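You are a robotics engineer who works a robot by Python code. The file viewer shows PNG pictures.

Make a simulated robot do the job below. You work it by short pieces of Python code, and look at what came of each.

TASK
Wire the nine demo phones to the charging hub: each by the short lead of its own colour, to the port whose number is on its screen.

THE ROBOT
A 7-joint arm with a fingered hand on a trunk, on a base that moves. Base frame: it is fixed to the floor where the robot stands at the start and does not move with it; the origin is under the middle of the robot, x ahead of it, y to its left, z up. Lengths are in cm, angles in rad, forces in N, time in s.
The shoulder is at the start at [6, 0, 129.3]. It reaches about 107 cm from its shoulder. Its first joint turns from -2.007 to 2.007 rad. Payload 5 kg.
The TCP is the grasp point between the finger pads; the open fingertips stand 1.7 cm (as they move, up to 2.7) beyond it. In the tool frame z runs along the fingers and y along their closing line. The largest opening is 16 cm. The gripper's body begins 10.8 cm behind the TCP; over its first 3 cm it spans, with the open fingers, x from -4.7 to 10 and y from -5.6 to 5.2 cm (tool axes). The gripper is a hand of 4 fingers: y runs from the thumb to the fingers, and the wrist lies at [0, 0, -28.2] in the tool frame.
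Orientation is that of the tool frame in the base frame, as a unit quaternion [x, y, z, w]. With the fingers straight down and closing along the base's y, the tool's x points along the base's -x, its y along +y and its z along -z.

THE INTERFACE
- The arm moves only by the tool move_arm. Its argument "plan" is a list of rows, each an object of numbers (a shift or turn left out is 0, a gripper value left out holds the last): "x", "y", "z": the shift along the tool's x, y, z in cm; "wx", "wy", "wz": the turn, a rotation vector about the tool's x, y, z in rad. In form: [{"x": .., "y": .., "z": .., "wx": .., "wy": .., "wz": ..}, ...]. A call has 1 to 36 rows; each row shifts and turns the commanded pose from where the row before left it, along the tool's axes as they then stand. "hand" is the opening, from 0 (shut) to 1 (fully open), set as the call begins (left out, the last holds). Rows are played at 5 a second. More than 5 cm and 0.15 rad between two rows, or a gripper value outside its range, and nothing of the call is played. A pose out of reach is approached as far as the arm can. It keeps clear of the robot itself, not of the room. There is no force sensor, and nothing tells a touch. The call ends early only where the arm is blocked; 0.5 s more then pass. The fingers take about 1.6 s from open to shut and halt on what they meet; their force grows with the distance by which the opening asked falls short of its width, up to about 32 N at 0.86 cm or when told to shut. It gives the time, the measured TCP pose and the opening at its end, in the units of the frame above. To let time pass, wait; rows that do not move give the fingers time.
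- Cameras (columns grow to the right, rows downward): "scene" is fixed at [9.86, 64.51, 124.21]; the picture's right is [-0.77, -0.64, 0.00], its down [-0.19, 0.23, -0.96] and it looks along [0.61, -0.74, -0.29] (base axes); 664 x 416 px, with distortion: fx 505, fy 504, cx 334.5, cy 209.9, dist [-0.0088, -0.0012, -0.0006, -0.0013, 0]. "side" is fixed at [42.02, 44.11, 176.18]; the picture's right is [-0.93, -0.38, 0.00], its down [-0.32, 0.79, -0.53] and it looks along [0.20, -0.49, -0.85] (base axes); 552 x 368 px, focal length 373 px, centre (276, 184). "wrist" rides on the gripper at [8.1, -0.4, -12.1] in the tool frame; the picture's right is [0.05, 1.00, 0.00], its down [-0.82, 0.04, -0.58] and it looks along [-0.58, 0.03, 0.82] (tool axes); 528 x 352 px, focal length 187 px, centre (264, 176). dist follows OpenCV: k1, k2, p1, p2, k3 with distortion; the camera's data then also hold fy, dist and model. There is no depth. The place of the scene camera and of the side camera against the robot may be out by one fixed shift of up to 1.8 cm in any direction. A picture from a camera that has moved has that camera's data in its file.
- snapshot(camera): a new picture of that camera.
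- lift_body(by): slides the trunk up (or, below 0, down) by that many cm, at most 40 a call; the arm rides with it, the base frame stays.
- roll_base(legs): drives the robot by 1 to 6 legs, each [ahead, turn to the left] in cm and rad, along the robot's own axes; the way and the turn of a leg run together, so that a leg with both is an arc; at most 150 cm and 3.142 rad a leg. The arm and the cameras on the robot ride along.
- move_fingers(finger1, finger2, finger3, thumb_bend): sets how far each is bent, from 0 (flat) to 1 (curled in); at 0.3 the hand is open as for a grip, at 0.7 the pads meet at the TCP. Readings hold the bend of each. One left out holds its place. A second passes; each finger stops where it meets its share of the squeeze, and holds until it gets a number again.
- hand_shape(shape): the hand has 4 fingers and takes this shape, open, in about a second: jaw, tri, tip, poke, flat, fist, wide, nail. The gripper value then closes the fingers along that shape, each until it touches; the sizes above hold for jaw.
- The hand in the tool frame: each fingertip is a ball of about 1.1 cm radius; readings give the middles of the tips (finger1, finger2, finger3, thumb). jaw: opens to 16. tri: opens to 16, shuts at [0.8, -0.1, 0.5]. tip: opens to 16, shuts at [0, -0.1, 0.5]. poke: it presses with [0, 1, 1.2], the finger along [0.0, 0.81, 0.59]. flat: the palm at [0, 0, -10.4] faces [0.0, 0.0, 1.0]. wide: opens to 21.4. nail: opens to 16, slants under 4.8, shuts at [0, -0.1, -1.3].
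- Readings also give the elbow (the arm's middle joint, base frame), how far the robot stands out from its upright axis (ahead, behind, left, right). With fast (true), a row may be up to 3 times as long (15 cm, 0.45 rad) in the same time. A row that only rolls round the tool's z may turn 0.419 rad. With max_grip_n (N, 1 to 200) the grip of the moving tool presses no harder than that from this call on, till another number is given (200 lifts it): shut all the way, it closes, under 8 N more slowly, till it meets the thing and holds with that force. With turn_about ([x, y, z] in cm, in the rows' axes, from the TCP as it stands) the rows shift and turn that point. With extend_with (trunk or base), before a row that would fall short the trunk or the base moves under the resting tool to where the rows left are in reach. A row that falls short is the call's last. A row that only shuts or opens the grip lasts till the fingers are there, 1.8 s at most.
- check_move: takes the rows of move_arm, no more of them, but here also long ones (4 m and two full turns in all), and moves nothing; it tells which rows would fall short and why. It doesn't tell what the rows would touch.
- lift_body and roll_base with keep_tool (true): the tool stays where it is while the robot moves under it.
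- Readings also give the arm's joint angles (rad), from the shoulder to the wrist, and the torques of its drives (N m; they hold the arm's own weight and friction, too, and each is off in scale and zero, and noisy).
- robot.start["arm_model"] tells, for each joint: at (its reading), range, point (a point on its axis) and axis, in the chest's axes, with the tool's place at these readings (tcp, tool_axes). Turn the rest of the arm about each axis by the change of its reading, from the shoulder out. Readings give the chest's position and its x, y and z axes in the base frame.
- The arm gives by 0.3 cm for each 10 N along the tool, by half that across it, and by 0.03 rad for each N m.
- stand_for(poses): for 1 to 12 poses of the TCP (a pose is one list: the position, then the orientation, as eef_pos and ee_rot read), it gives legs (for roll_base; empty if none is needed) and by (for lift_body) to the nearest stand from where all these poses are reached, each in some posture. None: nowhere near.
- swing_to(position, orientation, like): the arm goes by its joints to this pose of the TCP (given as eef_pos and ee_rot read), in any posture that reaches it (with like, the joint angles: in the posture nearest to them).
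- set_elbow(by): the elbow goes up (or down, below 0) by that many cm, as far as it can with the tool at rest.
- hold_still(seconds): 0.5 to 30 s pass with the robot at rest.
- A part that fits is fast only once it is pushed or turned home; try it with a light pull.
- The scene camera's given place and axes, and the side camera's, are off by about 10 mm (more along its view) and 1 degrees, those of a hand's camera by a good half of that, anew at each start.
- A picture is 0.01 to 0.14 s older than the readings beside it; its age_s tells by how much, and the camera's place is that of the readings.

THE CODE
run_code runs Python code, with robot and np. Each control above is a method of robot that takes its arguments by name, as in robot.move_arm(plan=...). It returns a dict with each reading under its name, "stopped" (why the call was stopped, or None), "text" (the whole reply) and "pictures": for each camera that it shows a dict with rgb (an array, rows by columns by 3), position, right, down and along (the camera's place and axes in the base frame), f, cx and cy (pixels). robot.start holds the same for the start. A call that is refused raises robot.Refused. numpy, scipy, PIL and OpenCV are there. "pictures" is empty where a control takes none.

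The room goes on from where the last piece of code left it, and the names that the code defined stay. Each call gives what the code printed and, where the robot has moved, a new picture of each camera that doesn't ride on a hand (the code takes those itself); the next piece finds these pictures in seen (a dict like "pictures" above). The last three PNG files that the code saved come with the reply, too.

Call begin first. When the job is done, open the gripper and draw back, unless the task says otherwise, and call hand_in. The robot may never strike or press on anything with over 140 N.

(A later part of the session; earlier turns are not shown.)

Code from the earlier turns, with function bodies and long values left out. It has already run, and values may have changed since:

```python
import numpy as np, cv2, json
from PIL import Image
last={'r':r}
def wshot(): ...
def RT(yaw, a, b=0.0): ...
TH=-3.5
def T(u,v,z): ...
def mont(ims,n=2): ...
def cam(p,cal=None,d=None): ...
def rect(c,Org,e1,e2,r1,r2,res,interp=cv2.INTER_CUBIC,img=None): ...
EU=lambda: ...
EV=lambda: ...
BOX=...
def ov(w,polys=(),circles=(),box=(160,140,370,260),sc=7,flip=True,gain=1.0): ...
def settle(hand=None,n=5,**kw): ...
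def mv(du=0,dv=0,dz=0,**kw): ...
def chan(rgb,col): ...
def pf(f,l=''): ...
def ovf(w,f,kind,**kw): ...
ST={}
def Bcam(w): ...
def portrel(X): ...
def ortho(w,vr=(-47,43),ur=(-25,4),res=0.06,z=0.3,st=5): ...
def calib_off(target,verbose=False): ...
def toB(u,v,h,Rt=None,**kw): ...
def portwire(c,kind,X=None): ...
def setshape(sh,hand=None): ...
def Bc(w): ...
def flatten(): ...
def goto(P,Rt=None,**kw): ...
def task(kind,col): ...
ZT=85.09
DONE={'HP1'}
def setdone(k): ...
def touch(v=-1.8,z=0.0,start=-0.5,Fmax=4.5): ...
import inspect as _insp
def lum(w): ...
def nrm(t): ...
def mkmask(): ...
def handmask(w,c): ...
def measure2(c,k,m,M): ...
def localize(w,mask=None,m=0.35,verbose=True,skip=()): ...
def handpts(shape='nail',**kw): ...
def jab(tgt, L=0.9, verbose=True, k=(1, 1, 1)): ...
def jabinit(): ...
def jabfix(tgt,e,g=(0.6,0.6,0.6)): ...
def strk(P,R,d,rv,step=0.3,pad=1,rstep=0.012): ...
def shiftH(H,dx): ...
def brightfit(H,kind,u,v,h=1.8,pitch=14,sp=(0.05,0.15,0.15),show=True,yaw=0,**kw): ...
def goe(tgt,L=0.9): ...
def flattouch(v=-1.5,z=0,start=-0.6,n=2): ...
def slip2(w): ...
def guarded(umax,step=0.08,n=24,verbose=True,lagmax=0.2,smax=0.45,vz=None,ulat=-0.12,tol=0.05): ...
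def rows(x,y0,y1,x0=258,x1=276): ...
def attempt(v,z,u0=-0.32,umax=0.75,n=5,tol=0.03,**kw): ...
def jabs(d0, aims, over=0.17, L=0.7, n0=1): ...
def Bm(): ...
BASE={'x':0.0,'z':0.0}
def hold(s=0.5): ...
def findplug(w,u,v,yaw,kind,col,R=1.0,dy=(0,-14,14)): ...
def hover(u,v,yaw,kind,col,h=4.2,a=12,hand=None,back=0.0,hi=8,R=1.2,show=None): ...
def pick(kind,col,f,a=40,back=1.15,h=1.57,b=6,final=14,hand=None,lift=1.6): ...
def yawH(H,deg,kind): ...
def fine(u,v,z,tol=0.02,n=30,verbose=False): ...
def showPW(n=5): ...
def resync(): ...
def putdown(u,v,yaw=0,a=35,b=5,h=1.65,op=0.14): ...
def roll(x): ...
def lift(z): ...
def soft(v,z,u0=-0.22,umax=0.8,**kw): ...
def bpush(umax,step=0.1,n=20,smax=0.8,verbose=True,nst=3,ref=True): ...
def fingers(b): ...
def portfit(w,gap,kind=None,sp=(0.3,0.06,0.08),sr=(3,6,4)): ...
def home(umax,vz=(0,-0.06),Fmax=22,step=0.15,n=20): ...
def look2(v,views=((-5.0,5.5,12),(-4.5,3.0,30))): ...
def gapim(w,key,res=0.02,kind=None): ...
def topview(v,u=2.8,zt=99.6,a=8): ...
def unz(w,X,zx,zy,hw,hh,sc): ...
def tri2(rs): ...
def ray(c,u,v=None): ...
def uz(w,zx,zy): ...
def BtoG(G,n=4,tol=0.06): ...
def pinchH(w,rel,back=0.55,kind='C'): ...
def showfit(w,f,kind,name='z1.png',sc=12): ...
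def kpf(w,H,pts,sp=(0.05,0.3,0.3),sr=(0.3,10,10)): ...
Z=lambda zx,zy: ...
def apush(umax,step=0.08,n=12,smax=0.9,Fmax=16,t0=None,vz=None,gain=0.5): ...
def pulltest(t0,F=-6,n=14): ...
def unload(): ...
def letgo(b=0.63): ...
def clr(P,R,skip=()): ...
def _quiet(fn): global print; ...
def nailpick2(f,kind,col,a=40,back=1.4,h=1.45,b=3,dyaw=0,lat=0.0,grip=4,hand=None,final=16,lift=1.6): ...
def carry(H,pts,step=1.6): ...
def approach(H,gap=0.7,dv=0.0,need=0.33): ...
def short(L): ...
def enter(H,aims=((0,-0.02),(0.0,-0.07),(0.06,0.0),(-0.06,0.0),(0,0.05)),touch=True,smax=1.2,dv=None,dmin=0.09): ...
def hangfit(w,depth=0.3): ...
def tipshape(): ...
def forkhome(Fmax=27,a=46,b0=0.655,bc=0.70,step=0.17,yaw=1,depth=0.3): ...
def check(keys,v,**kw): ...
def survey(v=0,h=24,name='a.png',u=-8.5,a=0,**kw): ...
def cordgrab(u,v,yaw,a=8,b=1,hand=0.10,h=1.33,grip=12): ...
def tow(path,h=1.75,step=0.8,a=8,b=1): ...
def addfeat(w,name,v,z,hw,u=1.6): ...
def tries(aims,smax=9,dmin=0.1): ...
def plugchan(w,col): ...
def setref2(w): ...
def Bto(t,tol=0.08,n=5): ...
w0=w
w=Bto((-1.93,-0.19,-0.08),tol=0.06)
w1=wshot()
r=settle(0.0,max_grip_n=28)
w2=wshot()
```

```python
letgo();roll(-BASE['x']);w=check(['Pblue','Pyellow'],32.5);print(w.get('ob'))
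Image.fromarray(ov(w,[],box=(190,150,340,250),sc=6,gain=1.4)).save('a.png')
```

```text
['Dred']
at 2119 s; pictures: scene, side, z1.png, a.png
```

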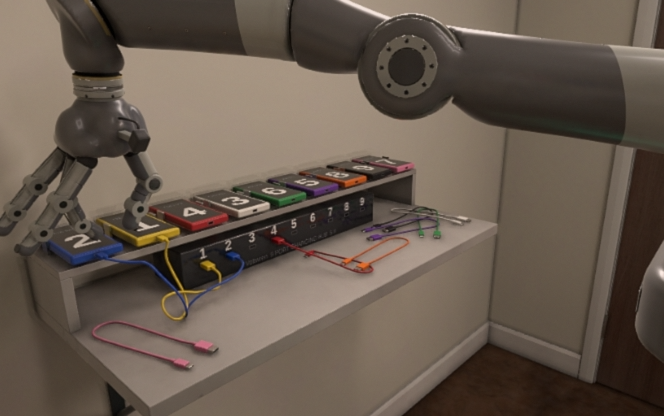

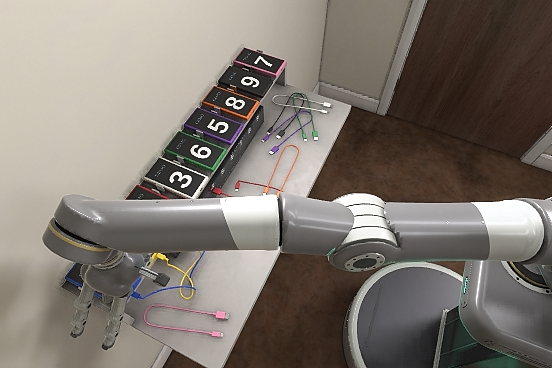

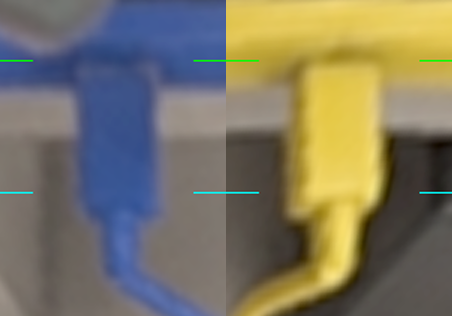

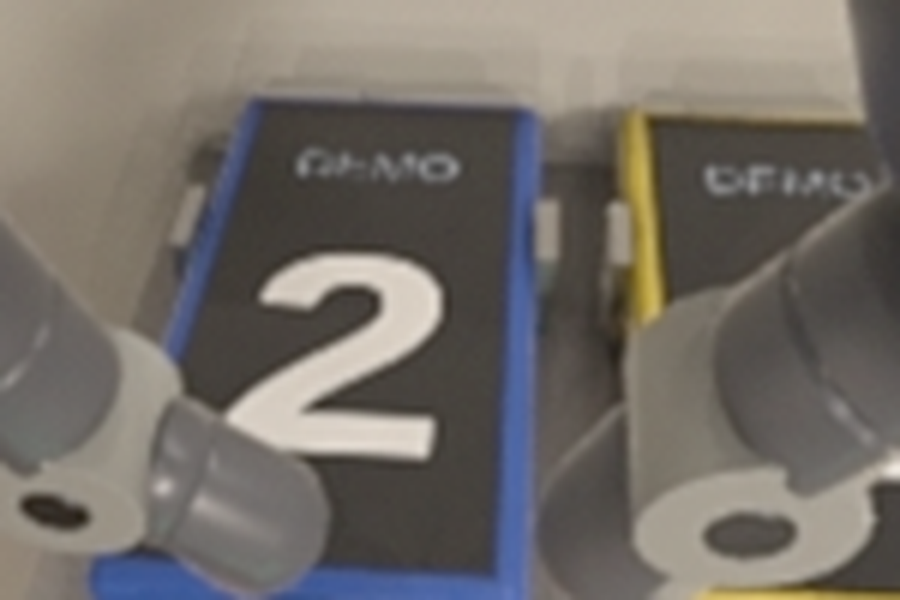

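```python
setdone('Pblue');print([ (j['range']) for j in robot.start['arm_model']['joints']] if 'joints' in robot.start['arm_model'] else robot.start['arm_model'])
fingers(0.45)
w=survey(15,name='a.png');w=survey(-25,name='z1.png');print(last['r']['joint angles'])
```

```text
{'at': [1.45473, 0.2159, 0.78837, 1.86471, -0.54367, 1.33169, -2.54975], 'range': [[-1.95477, 1.95477], [-0.31416, 2.70526], [-2.56563, 2.56563], [0.03491, 2.56563], [-2.86234, 2.86234], [-2.86234, 2.86234], [-3.00197, 3.00197]], 'point': [[6.0, 0.0, -9.99], [6.0, 0.0, 0.01], [6.28, -2.47, 11.34], [10.06, -10.61, 37.2], [20.4, -18.57, 35.34], [40.27, -32.32, 23.92], [40.27, -32.33, 16.92]], 'axis': [[0.0, 0.0, -1.0], [0.9933, 0.1158, 0.0], [0.0248, -0.2128, 0.9768], [0.62, 0.7698, 0.152], [0.7434, -0.5144, -0.4275], [0.7188, 0.4825, -0.5004], [0.0, -0.0005, -1.0]], 'slides': [False, False, False, False, False, False, False], 'tcp': [40.27, -32.34, -4.26], 'tool_axes': [[-1.0, 0.0005, 0.0], [0.0005, 1.0, -0.0005], [0.0, -0.0005, -1.0]]}
[0.452, 0.646, 0.14, 1.171, -0.579, 1.621, -2.328]
at 2126 s; pictures: scene, side, a.png, z1.png
```

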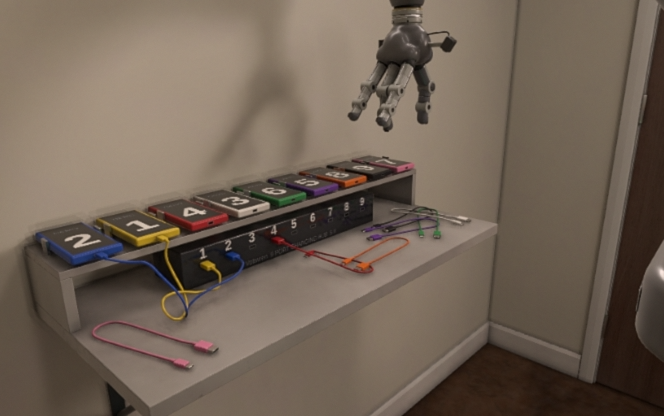

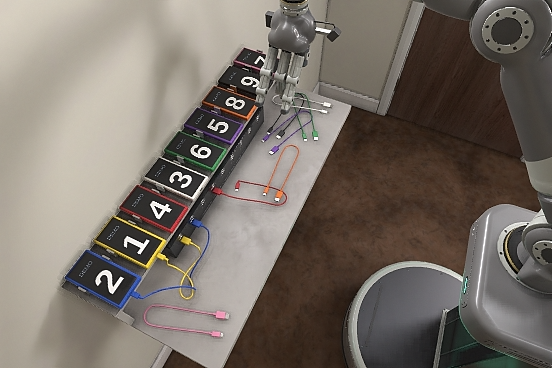

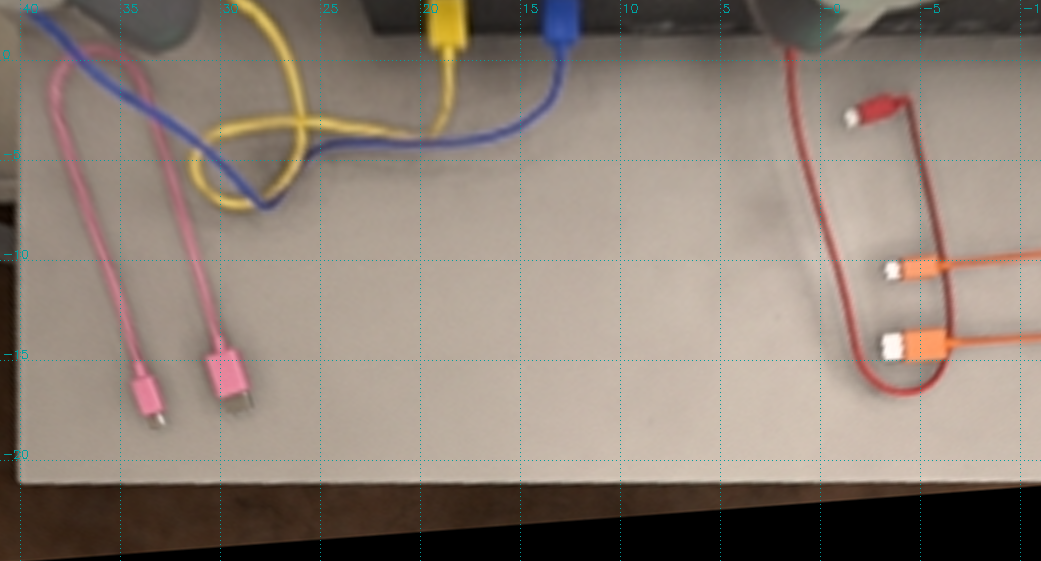

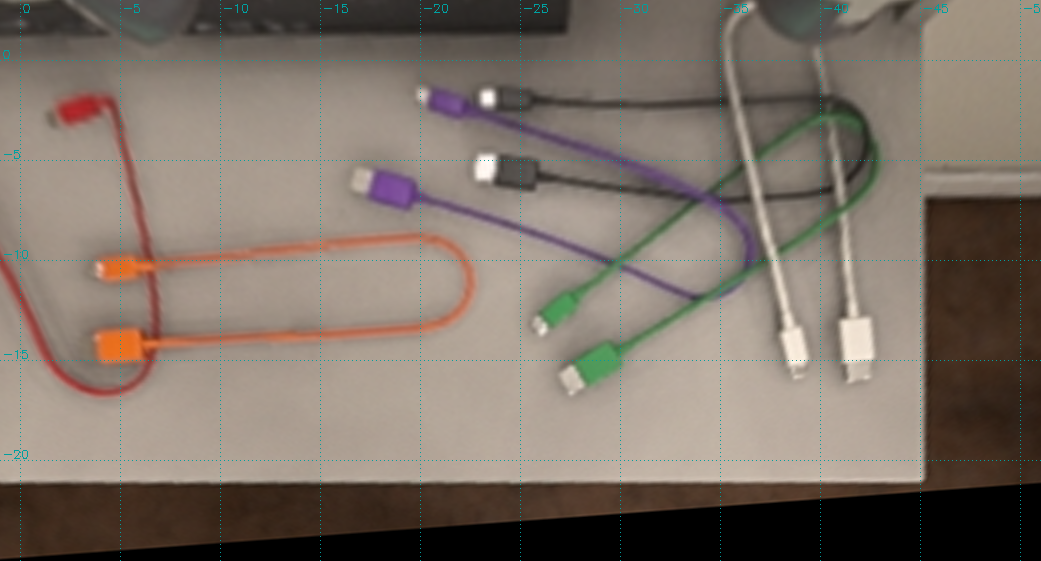

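```python
import time;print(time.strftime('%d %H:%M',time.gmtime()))
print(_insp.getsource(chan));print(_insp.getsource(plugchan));print(BOX)
setshape('nail',0.11);flatten();task('A','white')
goto(T(-14,-35,ZT+20),RT(TH+90,0));goto(T(-15,-41.7,ZT+14),RT(TH+178,5));print(last['r']['joint angles'],last['r']['elbow'] if 'elbow' in last['r'] else last['r'].keys())
w=wshot();Image.fromarray(ortho(w,vr=(-52,-28),ur=(-24,-4),res=0.03)).save('a.png')
```

```text
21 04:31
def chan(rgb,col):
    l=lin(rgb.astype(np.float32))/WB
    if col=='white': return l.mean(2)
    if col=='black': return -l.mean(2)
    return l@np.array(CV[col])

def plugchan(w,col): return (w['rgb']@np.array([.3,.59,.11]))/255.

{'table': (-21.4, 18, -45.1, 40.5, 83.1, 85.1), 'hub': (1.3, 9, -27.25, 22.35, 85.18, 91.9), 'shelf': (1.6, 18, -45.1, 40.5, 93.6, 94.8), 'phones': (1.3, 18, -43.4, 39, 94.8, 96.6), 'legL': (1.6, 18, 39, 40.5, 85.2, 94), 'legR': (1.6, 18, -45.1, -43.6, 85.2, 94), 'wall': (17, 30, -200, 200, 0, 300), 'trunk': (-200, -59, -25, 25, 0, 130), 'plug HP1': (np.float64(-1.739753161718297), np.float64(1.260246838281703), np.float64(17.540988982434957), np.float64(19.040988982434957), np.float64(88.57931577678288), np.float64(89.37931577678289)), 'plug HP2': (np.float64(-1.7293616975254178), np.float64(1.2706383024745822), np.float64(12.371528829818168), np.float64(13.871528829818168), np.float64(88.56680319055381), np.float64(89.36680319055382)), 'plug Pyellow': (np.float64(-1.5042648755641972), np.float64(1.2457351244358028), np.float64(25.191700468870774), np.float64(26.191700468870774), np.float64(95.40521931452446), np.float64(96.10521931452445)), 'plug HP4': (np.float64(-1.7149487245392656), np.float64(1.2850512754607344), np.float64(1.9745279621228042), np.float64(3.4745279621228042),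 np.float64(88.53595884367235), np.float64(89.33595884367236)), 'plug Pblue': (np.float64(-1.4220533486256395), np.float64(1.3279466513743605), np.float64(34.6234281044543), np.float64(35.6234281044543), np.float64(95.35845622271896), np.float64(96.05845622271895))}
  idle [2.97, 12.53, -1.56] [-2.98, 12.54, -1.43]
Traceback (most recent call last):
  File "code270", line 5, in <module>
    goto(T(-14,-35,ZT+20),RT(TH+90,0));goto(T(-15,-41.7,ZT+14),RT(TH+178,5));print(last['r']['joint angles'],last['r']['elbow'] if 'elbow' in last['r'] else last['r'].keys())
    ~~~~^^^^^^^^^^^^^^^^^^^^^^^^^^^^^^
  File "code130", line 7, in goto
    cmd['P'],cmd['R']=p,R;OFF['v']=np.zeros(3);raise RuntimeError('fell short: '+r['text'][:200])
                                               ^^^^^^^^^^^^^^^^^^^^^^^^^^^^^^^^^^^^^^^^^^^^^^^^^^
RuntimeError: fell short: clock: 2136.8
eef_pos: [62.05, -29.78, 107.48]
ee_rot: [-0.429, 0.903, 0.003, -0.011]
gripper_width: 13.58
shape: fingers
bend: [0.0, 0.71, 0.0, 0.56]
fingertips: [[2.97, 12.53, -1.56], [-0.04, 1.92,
at 2137 s; pictures: scene, side
```

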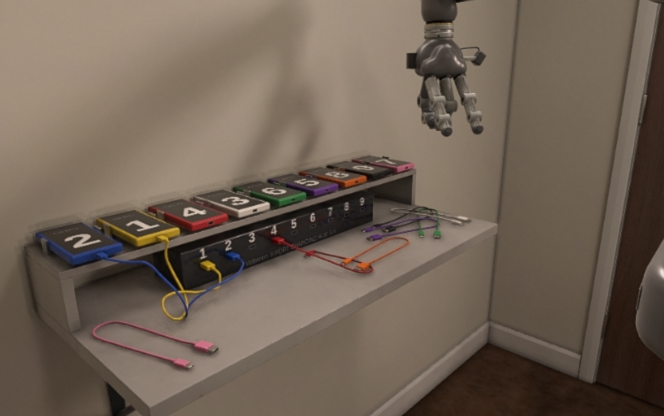

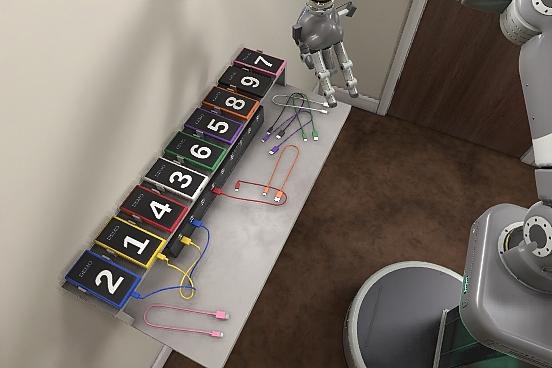

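```python
print(last['r']['text'])
```

```text
clock: 2136.8
eef_pos: [62.05, -29.78, 107.48]
ee_rot: [-0.429, 0.903, 0.003, -0.011]
gripper_width: 13.58
shape: fingers
bend: [0.0, 0.71, 0.0, 0.56]
fingertips: [[2.97, 12.53, -1.56], [-0.04, 1.92, -1.22], [-2.98, 12.54, -1.43], [0.07, -2.17, -1.34]]
joint angles: [1.117, 0.979, 1.269, 1.267, -1.506, 1.85, -3.011]
joint torques: [1.1, -28.75, 9.17, -7.24, 0.1, 0.04, -0.06]
elbow: [23.5, -27.93, 135.88]
out of reach, approached as far as the arm can: row 9 (row 9: joint 7 at its end (1 is at the shoulder); short by 1.0 cm and 0.122 rad)
joints allow a turn about the tool's z of: [6.109, 0.0]
trunk travel left (down, up): [-76.2, 22.8]
robot x, y, heading: [-0.7, 0.03, -0.004]
stands out: [70.5, 30.2, 34.5, 38.8]
chest position: [-0.33, 0.08, 115.37]
chest axes: [[1.0, -0.0018, -0.0001], [0.0018, 1.0, -0.0003], [0.0001, 0.0003, 1.0]]
at 2137 s; pictures: none, as the robot has not moved
```

```python
goto(T(-14,-38,ZT+16),RT(TH,5));toB(-14.3,-41.7,4.5,RT(TH,10,1),pad=1);hold();w=calib_off(None);print(localize(w,skip=DONE))
f=findplug(w,-14,-41.7,183,'A','white');pf(f)
Image.fromarray(ovf(w,f,'A',gain=1.0,sc=8)).save('z1.png')
Image.fromarray(ortho(w,vr=(-47,-35),ur=(-20,-8),res=0.02,st=1)).save('a.png')
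```

```text
no features
0
 [-14.62 -41.81  85.47] [-169.99   -0.      0.  ] rms 0.52 n 37 dx [ 0.14  0.02 -0.    0.    0.    2.64]
at 2141 s; pictures: scene, side, z1.png, a.png
```

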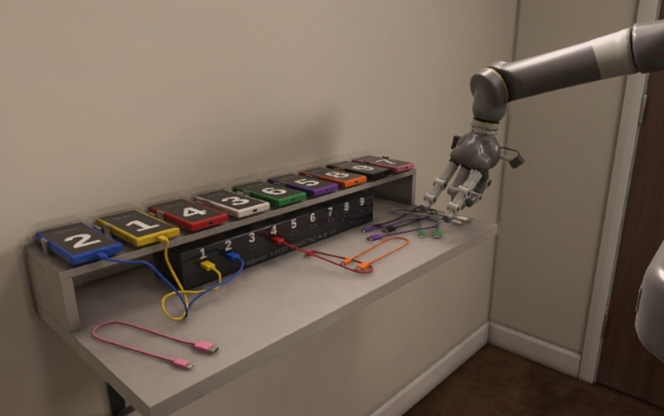

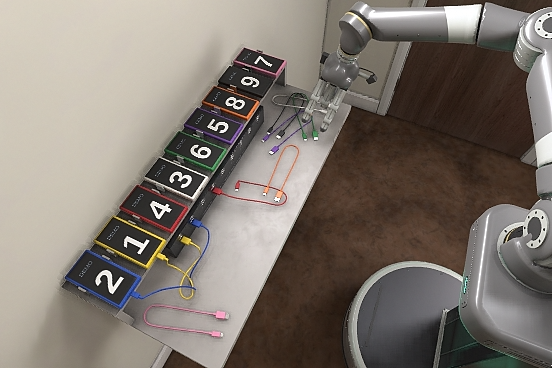

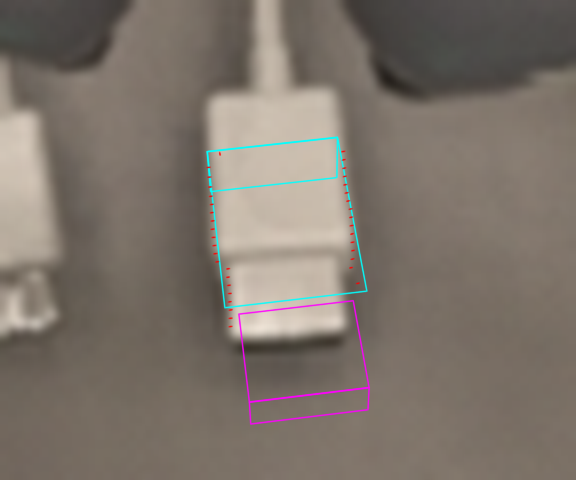

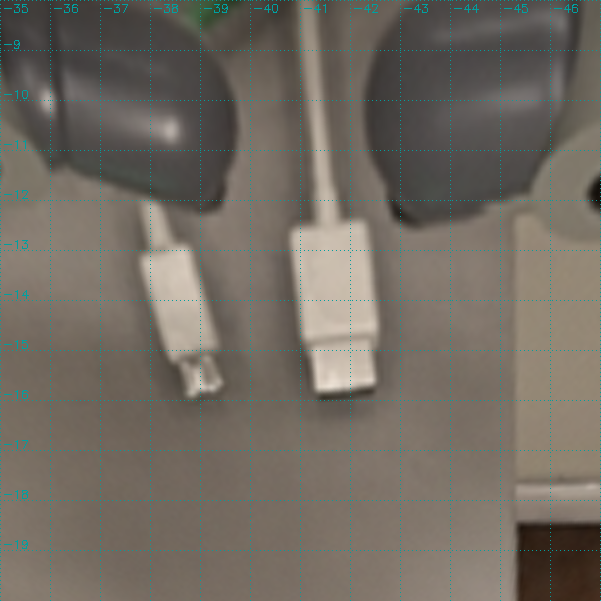

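```python
ws=cordgrab(-13.8,-41.68,4.5,a=8,b=2,hand=0.11,h=1.42,grip=12)
mv(dz=1.2,step=0.5,pad=1);ws.append(wshot());print(last['r']['fingertips'])
Image.fromarray(mont([ov(x,box=(234,130,294,200),sc=6,gain=1.3) for x in ws],4)).save('a.png')
```

```text
idle [3.08, 12.63, -1.5] [-2.96, 12.58, -1.5]
  grab h 1.3199999999999998 Fz -0 gap 1.49
[[2.99, 12.55, -1.7], [0.0, 1.33, -1.19], [-3.03, 12.27, -1.4], [0.01, -1.8, -1.33]]
at 2155 s; pictures: scene, side, a.png
```

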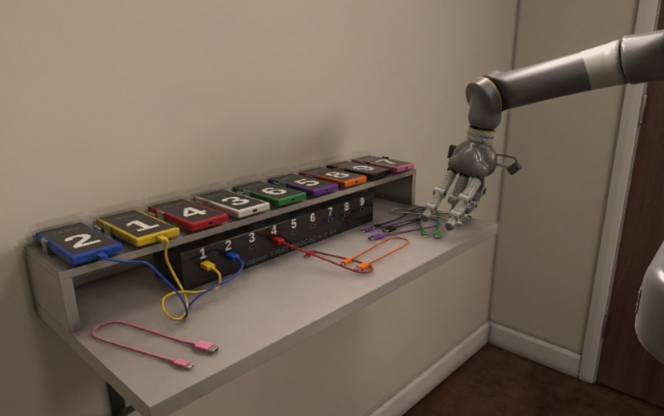

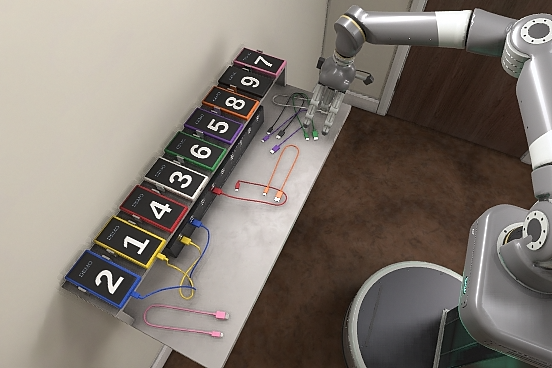

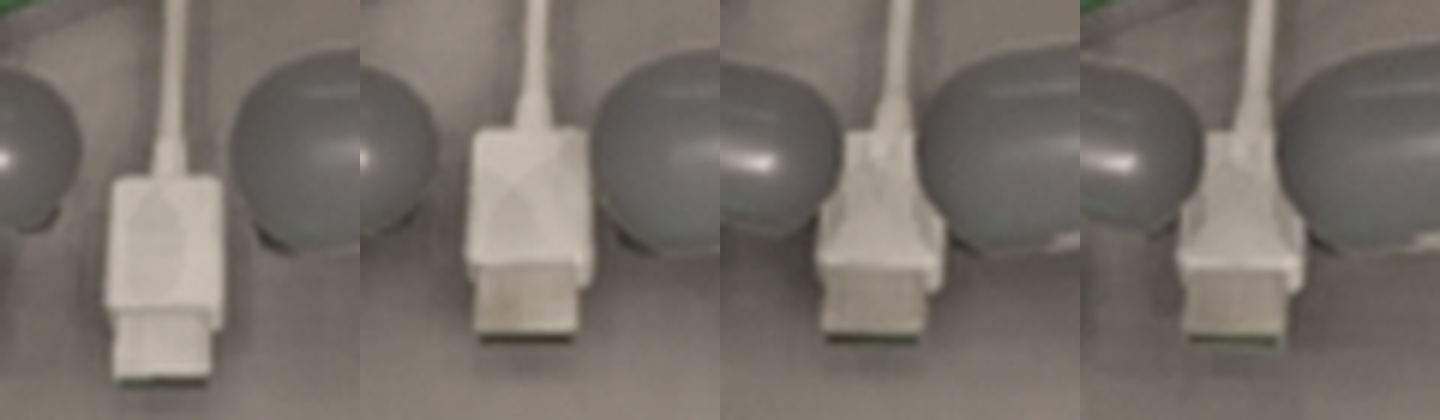

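```python
tow([(-17.5,-41.3,-3),(-19,-37,-25),(-19,-32,-45)],h=3.2,step=1.3);s1=robot.snapshot(camera='side')['pictures']['side']['rgb']
tow([(-18.5,-26,-65),(-18,-19,-80),(-17.5,-10,-88)],h=4.5,step=1.5);print(last['r']['fingertips'],last['r']['joint angles'])
s2=robot.snapshot(camera='side')['pictures']['side']['rgb']
Image.fromarray(np.hstack([cv2.resize(s[60:260,200:400],None,fx=3,fy=3,interpolation=cv2.INTER_CUBIC) for s in (s1,s2)])).save('a.png')
```

```text
[[2.99, 12.55, -1.7], [0.0, 1.33, -1.19], [-3.06, 12.28, -1.3], [0.01, -1.8, -1.33]] [0.983, 1.171, 1.288, 1.862, -1.806, 1.543, 0.368]
at 2164 s; pictures: scene, side, a.png
```

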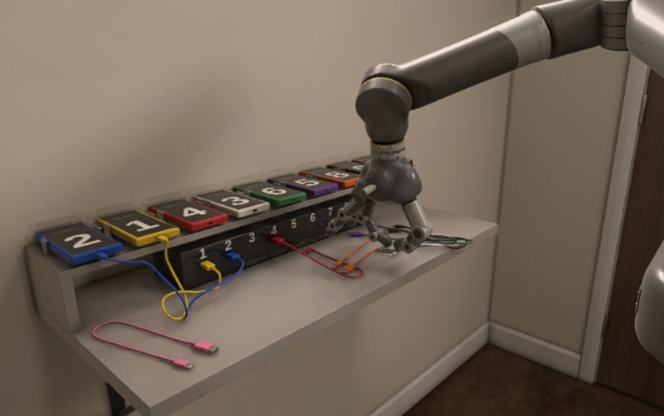

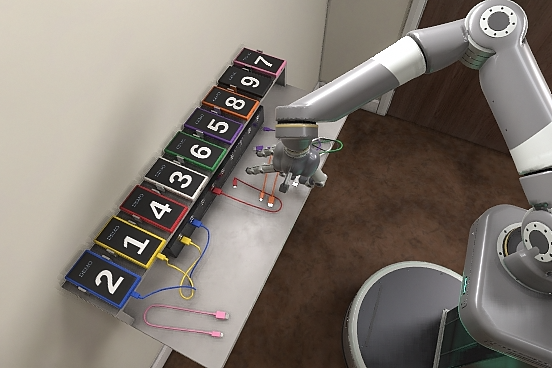

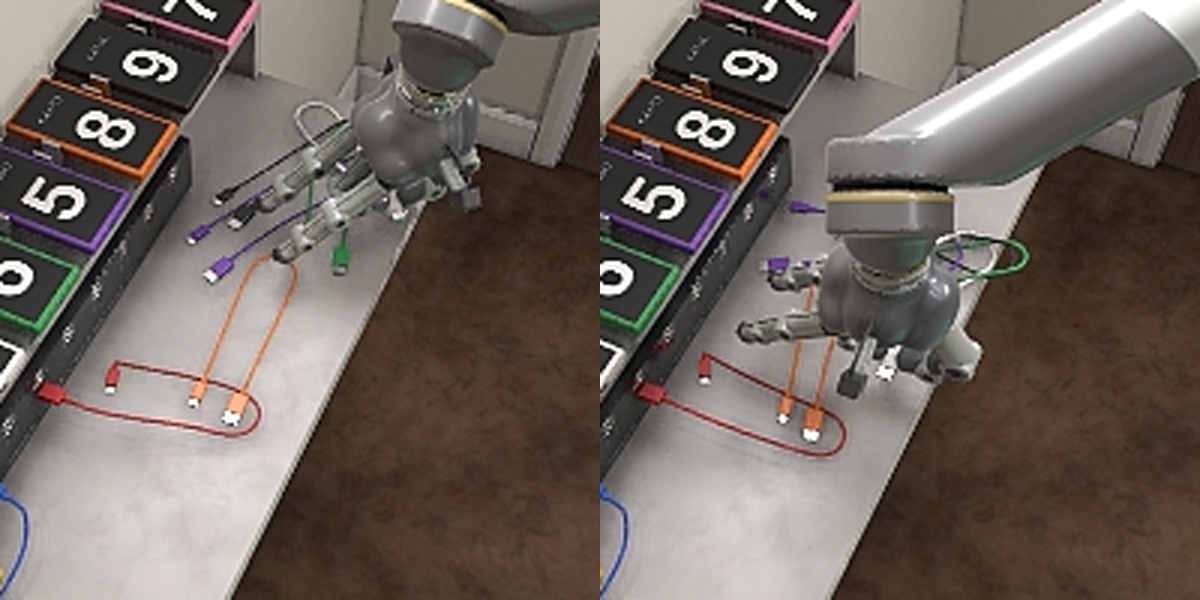

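```python
s=seen['scene']['rgb'];Image.fromarray(cv2.resize(s[190:300,320:510],None,fx=6,fy=6,interpolation=cv2.INTER_CUBIC)).save('a.png')
w=wshot();Image.fromarray(cv2.resize(w['rgb'][::-1,::-1],None,fx=2.5,fy=2.5,interpolation=cv2.INTER_CUBIC)).save('z1.png')
Image.fromarray(ortho(w,vr=(-45,0),ur=(-30,3),res=0.04)).save('z2.png')
```

```text
at 2164 s; pictures: a.png, z1.png, z2.png
```

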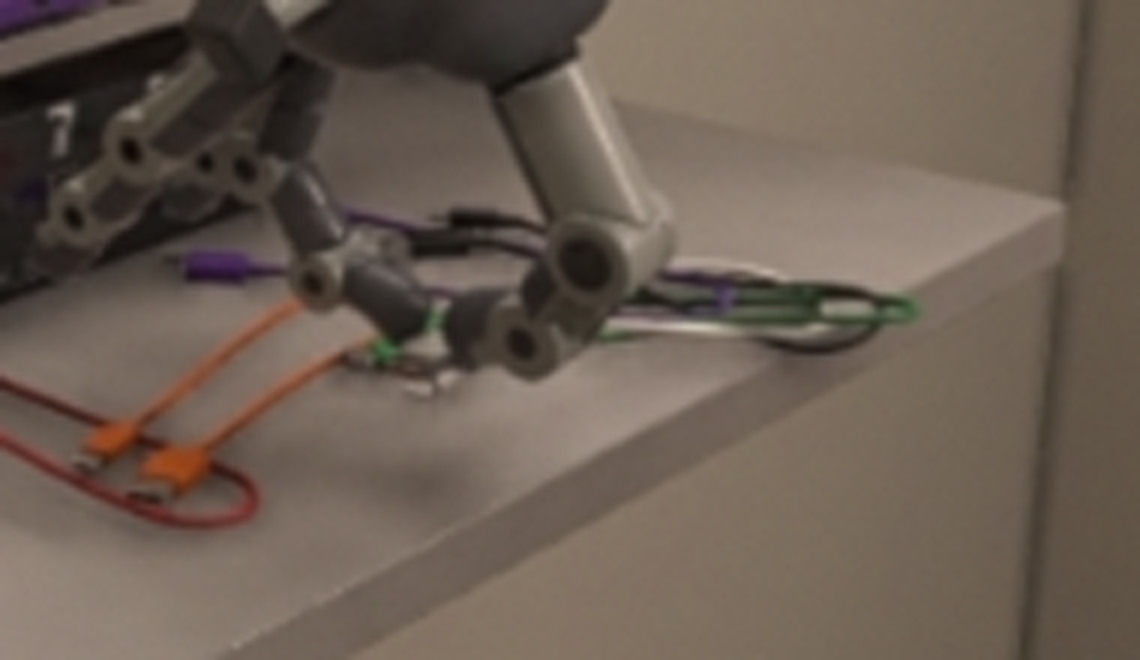

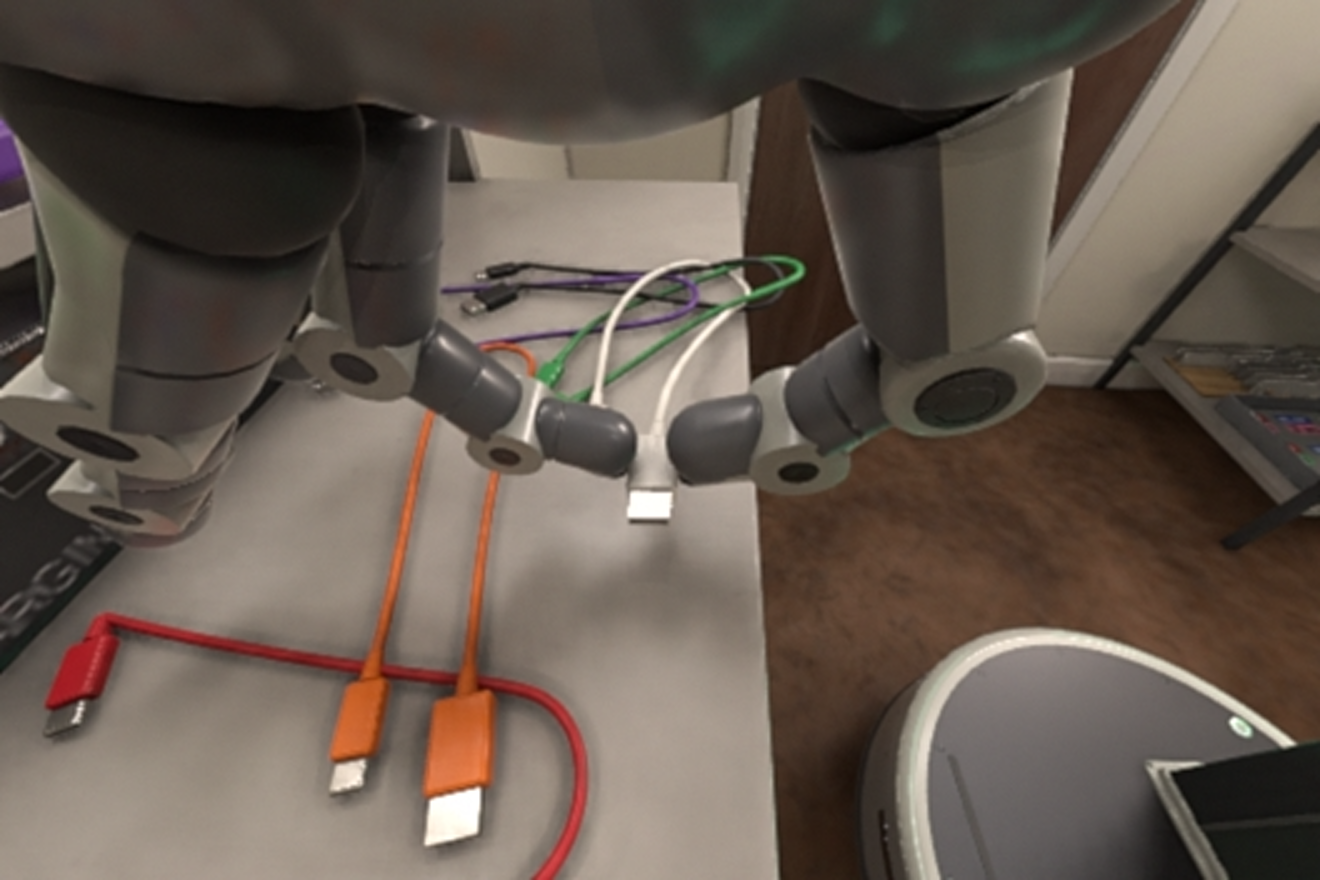

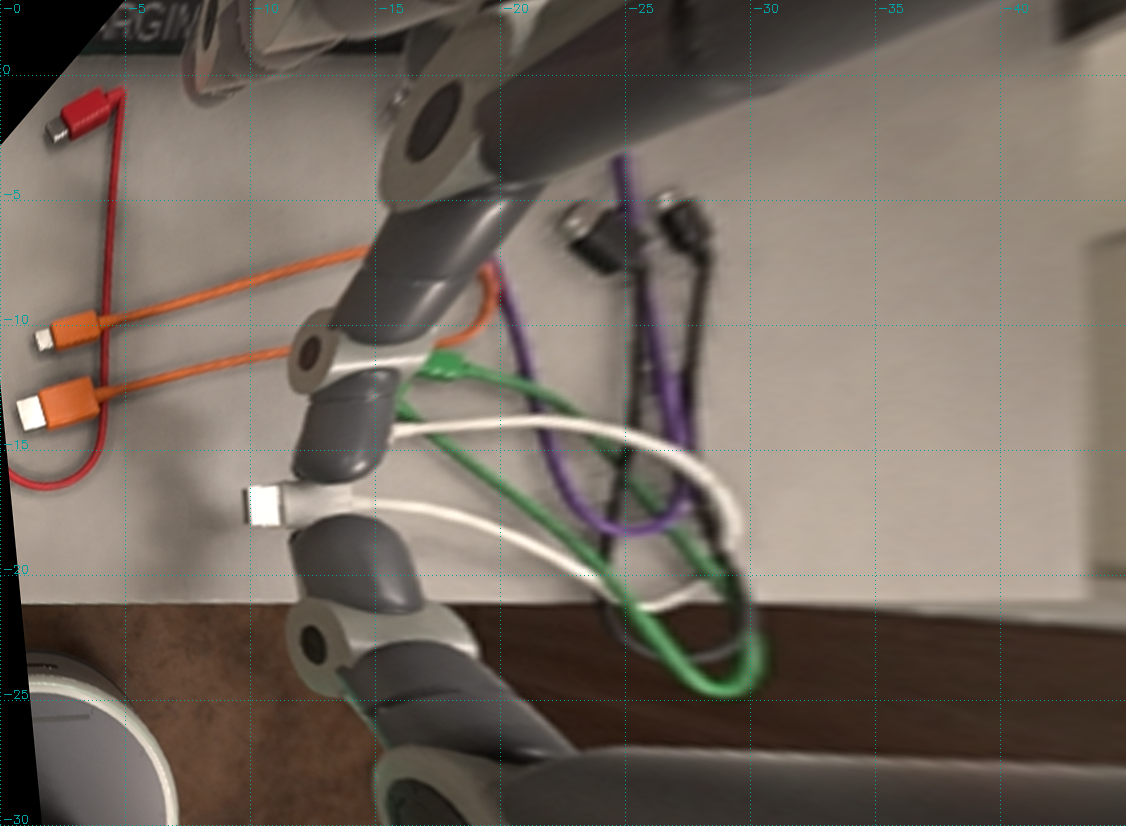

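```python
calib_off(None,True)
toB(-17.3,-11.0,1.45,RT(TH-88,8,2),step=0.6,pad=1);settle(0.12,max_grip_n=14);mv(0,0,3,step=0.8);mv(0,0,8)
goto(T(-12,-20,ZT+14),RT(TH-45,5));fingers(0.35)
goto(T(-11,-22,ZT+10),RT(TH,0),pad=2);w=wshot();print(localize(w,skip=DONE));W1=w
Image.fromarray(ortho(w,vr=(-36,0),ur=(-28,2),res=0.03)).save('a.png')
```

```text
off [ 0.01  0.24 -0.03] 0
loc ['H6', 'Ppurple', 'H7', 'Porange', 'H8', 'HP8', 'H9', 'HP9'] rms 0.08 d [-0.01 -0.03  0.08] [-0.07 -0.    0.04]
8
at 2178 s; pictures: scene, side, a.png
```

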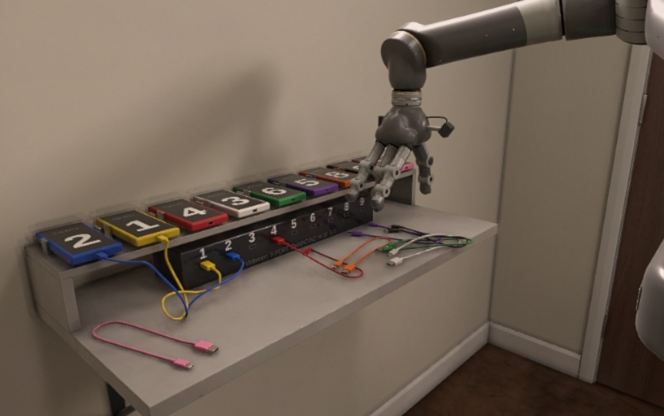

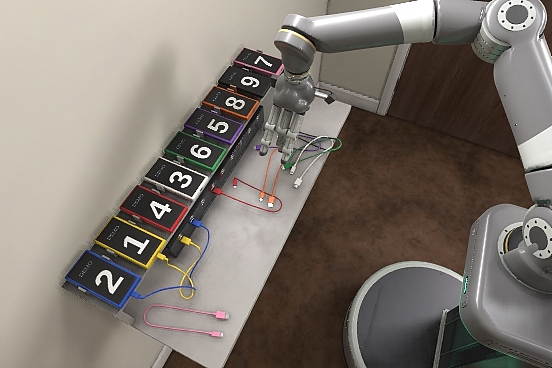

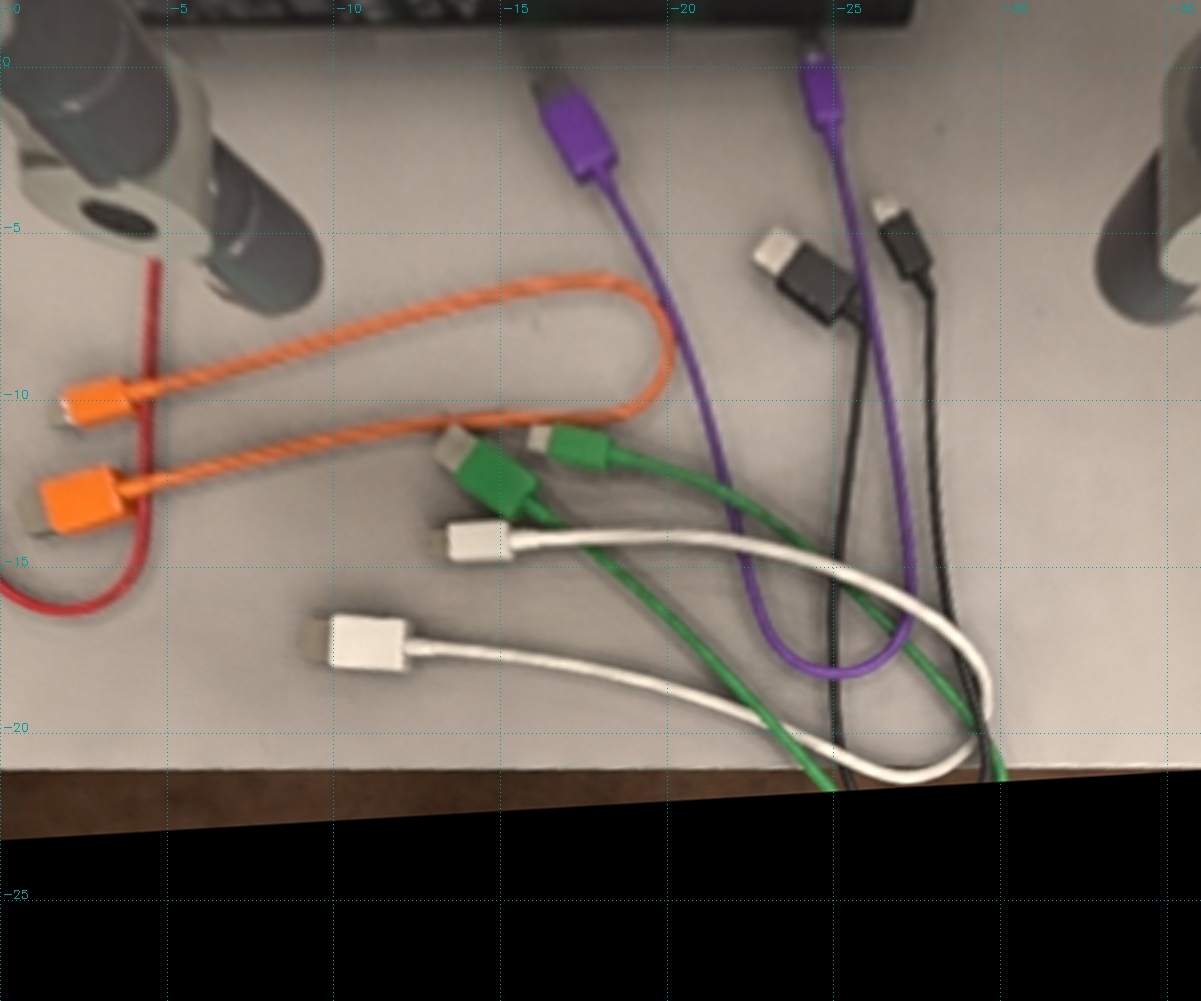

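```python
goto(T(-15.5,-26,ZT+4.5),RT(TH,22),pad=2);w=wshot();localize(w,skip=DONE,verbose=False);W2=w
Image.fromarray(rect(cam(w),T(0,0,ZT+0.5),-EV(),-EU(),(17,34),(10,27),0.016)[0]).save('a.png')
goto(T(-20,-26,ZT+4.5),RT(TH,22),pad=2);w=wshot();localize(w,skip=DONE,verbose=False);W3=w
Image.fromarray(rect(cam(w),T(0,0,ZT+0.5),-EV(),-EU(),(17,34),(10,27),0.016)[0]).save('z1.png')
```

```text
at 2180 s; pictures: scene, side, a.png, z1.png
```

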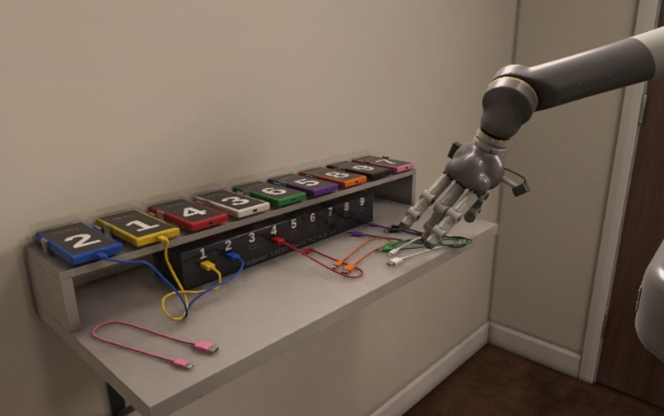

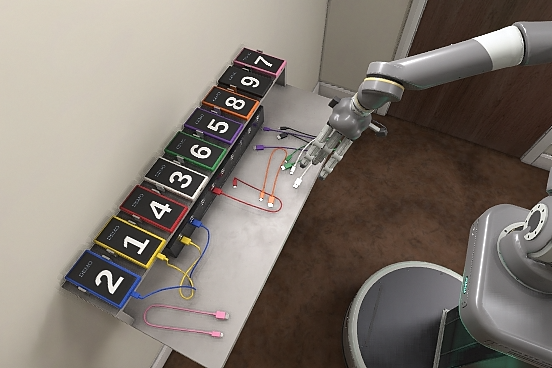

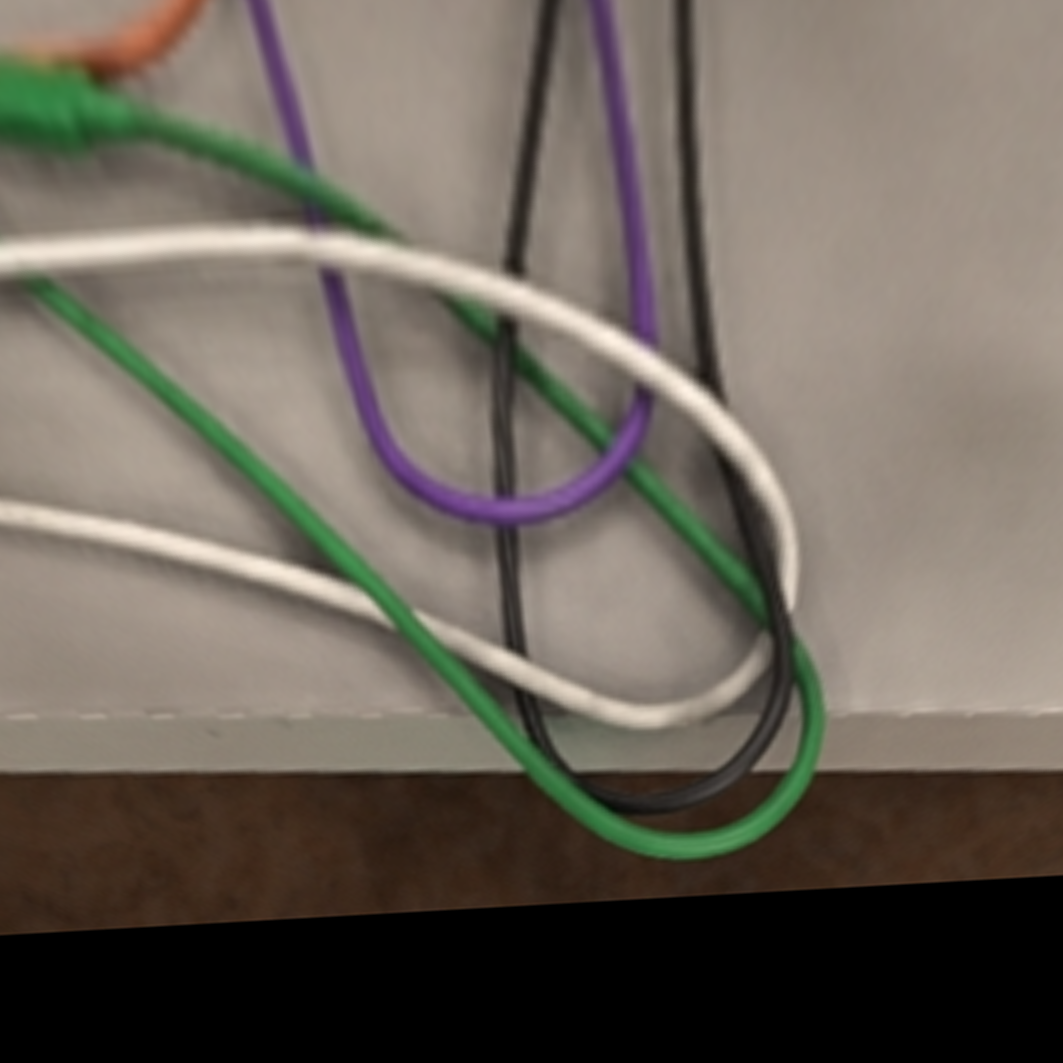

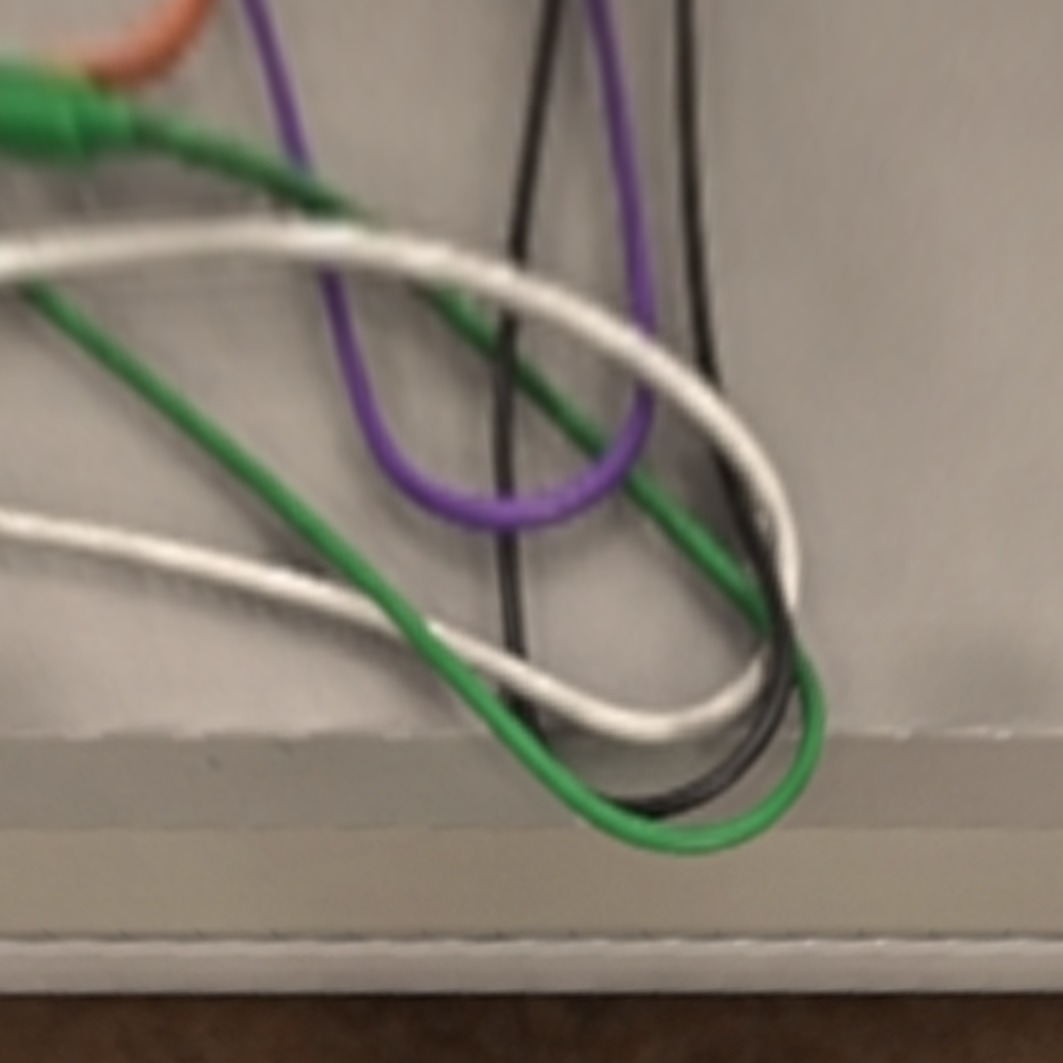

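```python
goto(T(-15,-20,ZT+12),RT(TH,10));setshape('nail',0.11);flatten();task('A','orange')
toB(-13,-2.4,10,RT(TH+30,10));print(last['r']['joint angles'])
try:
    toB(-13,-2.4,9,RT(TH+100,12,2));print(last['r']['joint angles'])
except RuntimeError as e: print(last['r']['text'])
```

```text
idle [2.93, 11.6, -0.68] [-2.98, 12.81, -1.73]
[0.979, 1.168, 1.408, 1.827, -1.658, 1.37, -1.627]
[0.93, 1.283, 1.419, 1.628, -1.557, 1.574, -3.011]
at 2201 s; pictures: scene, side
```

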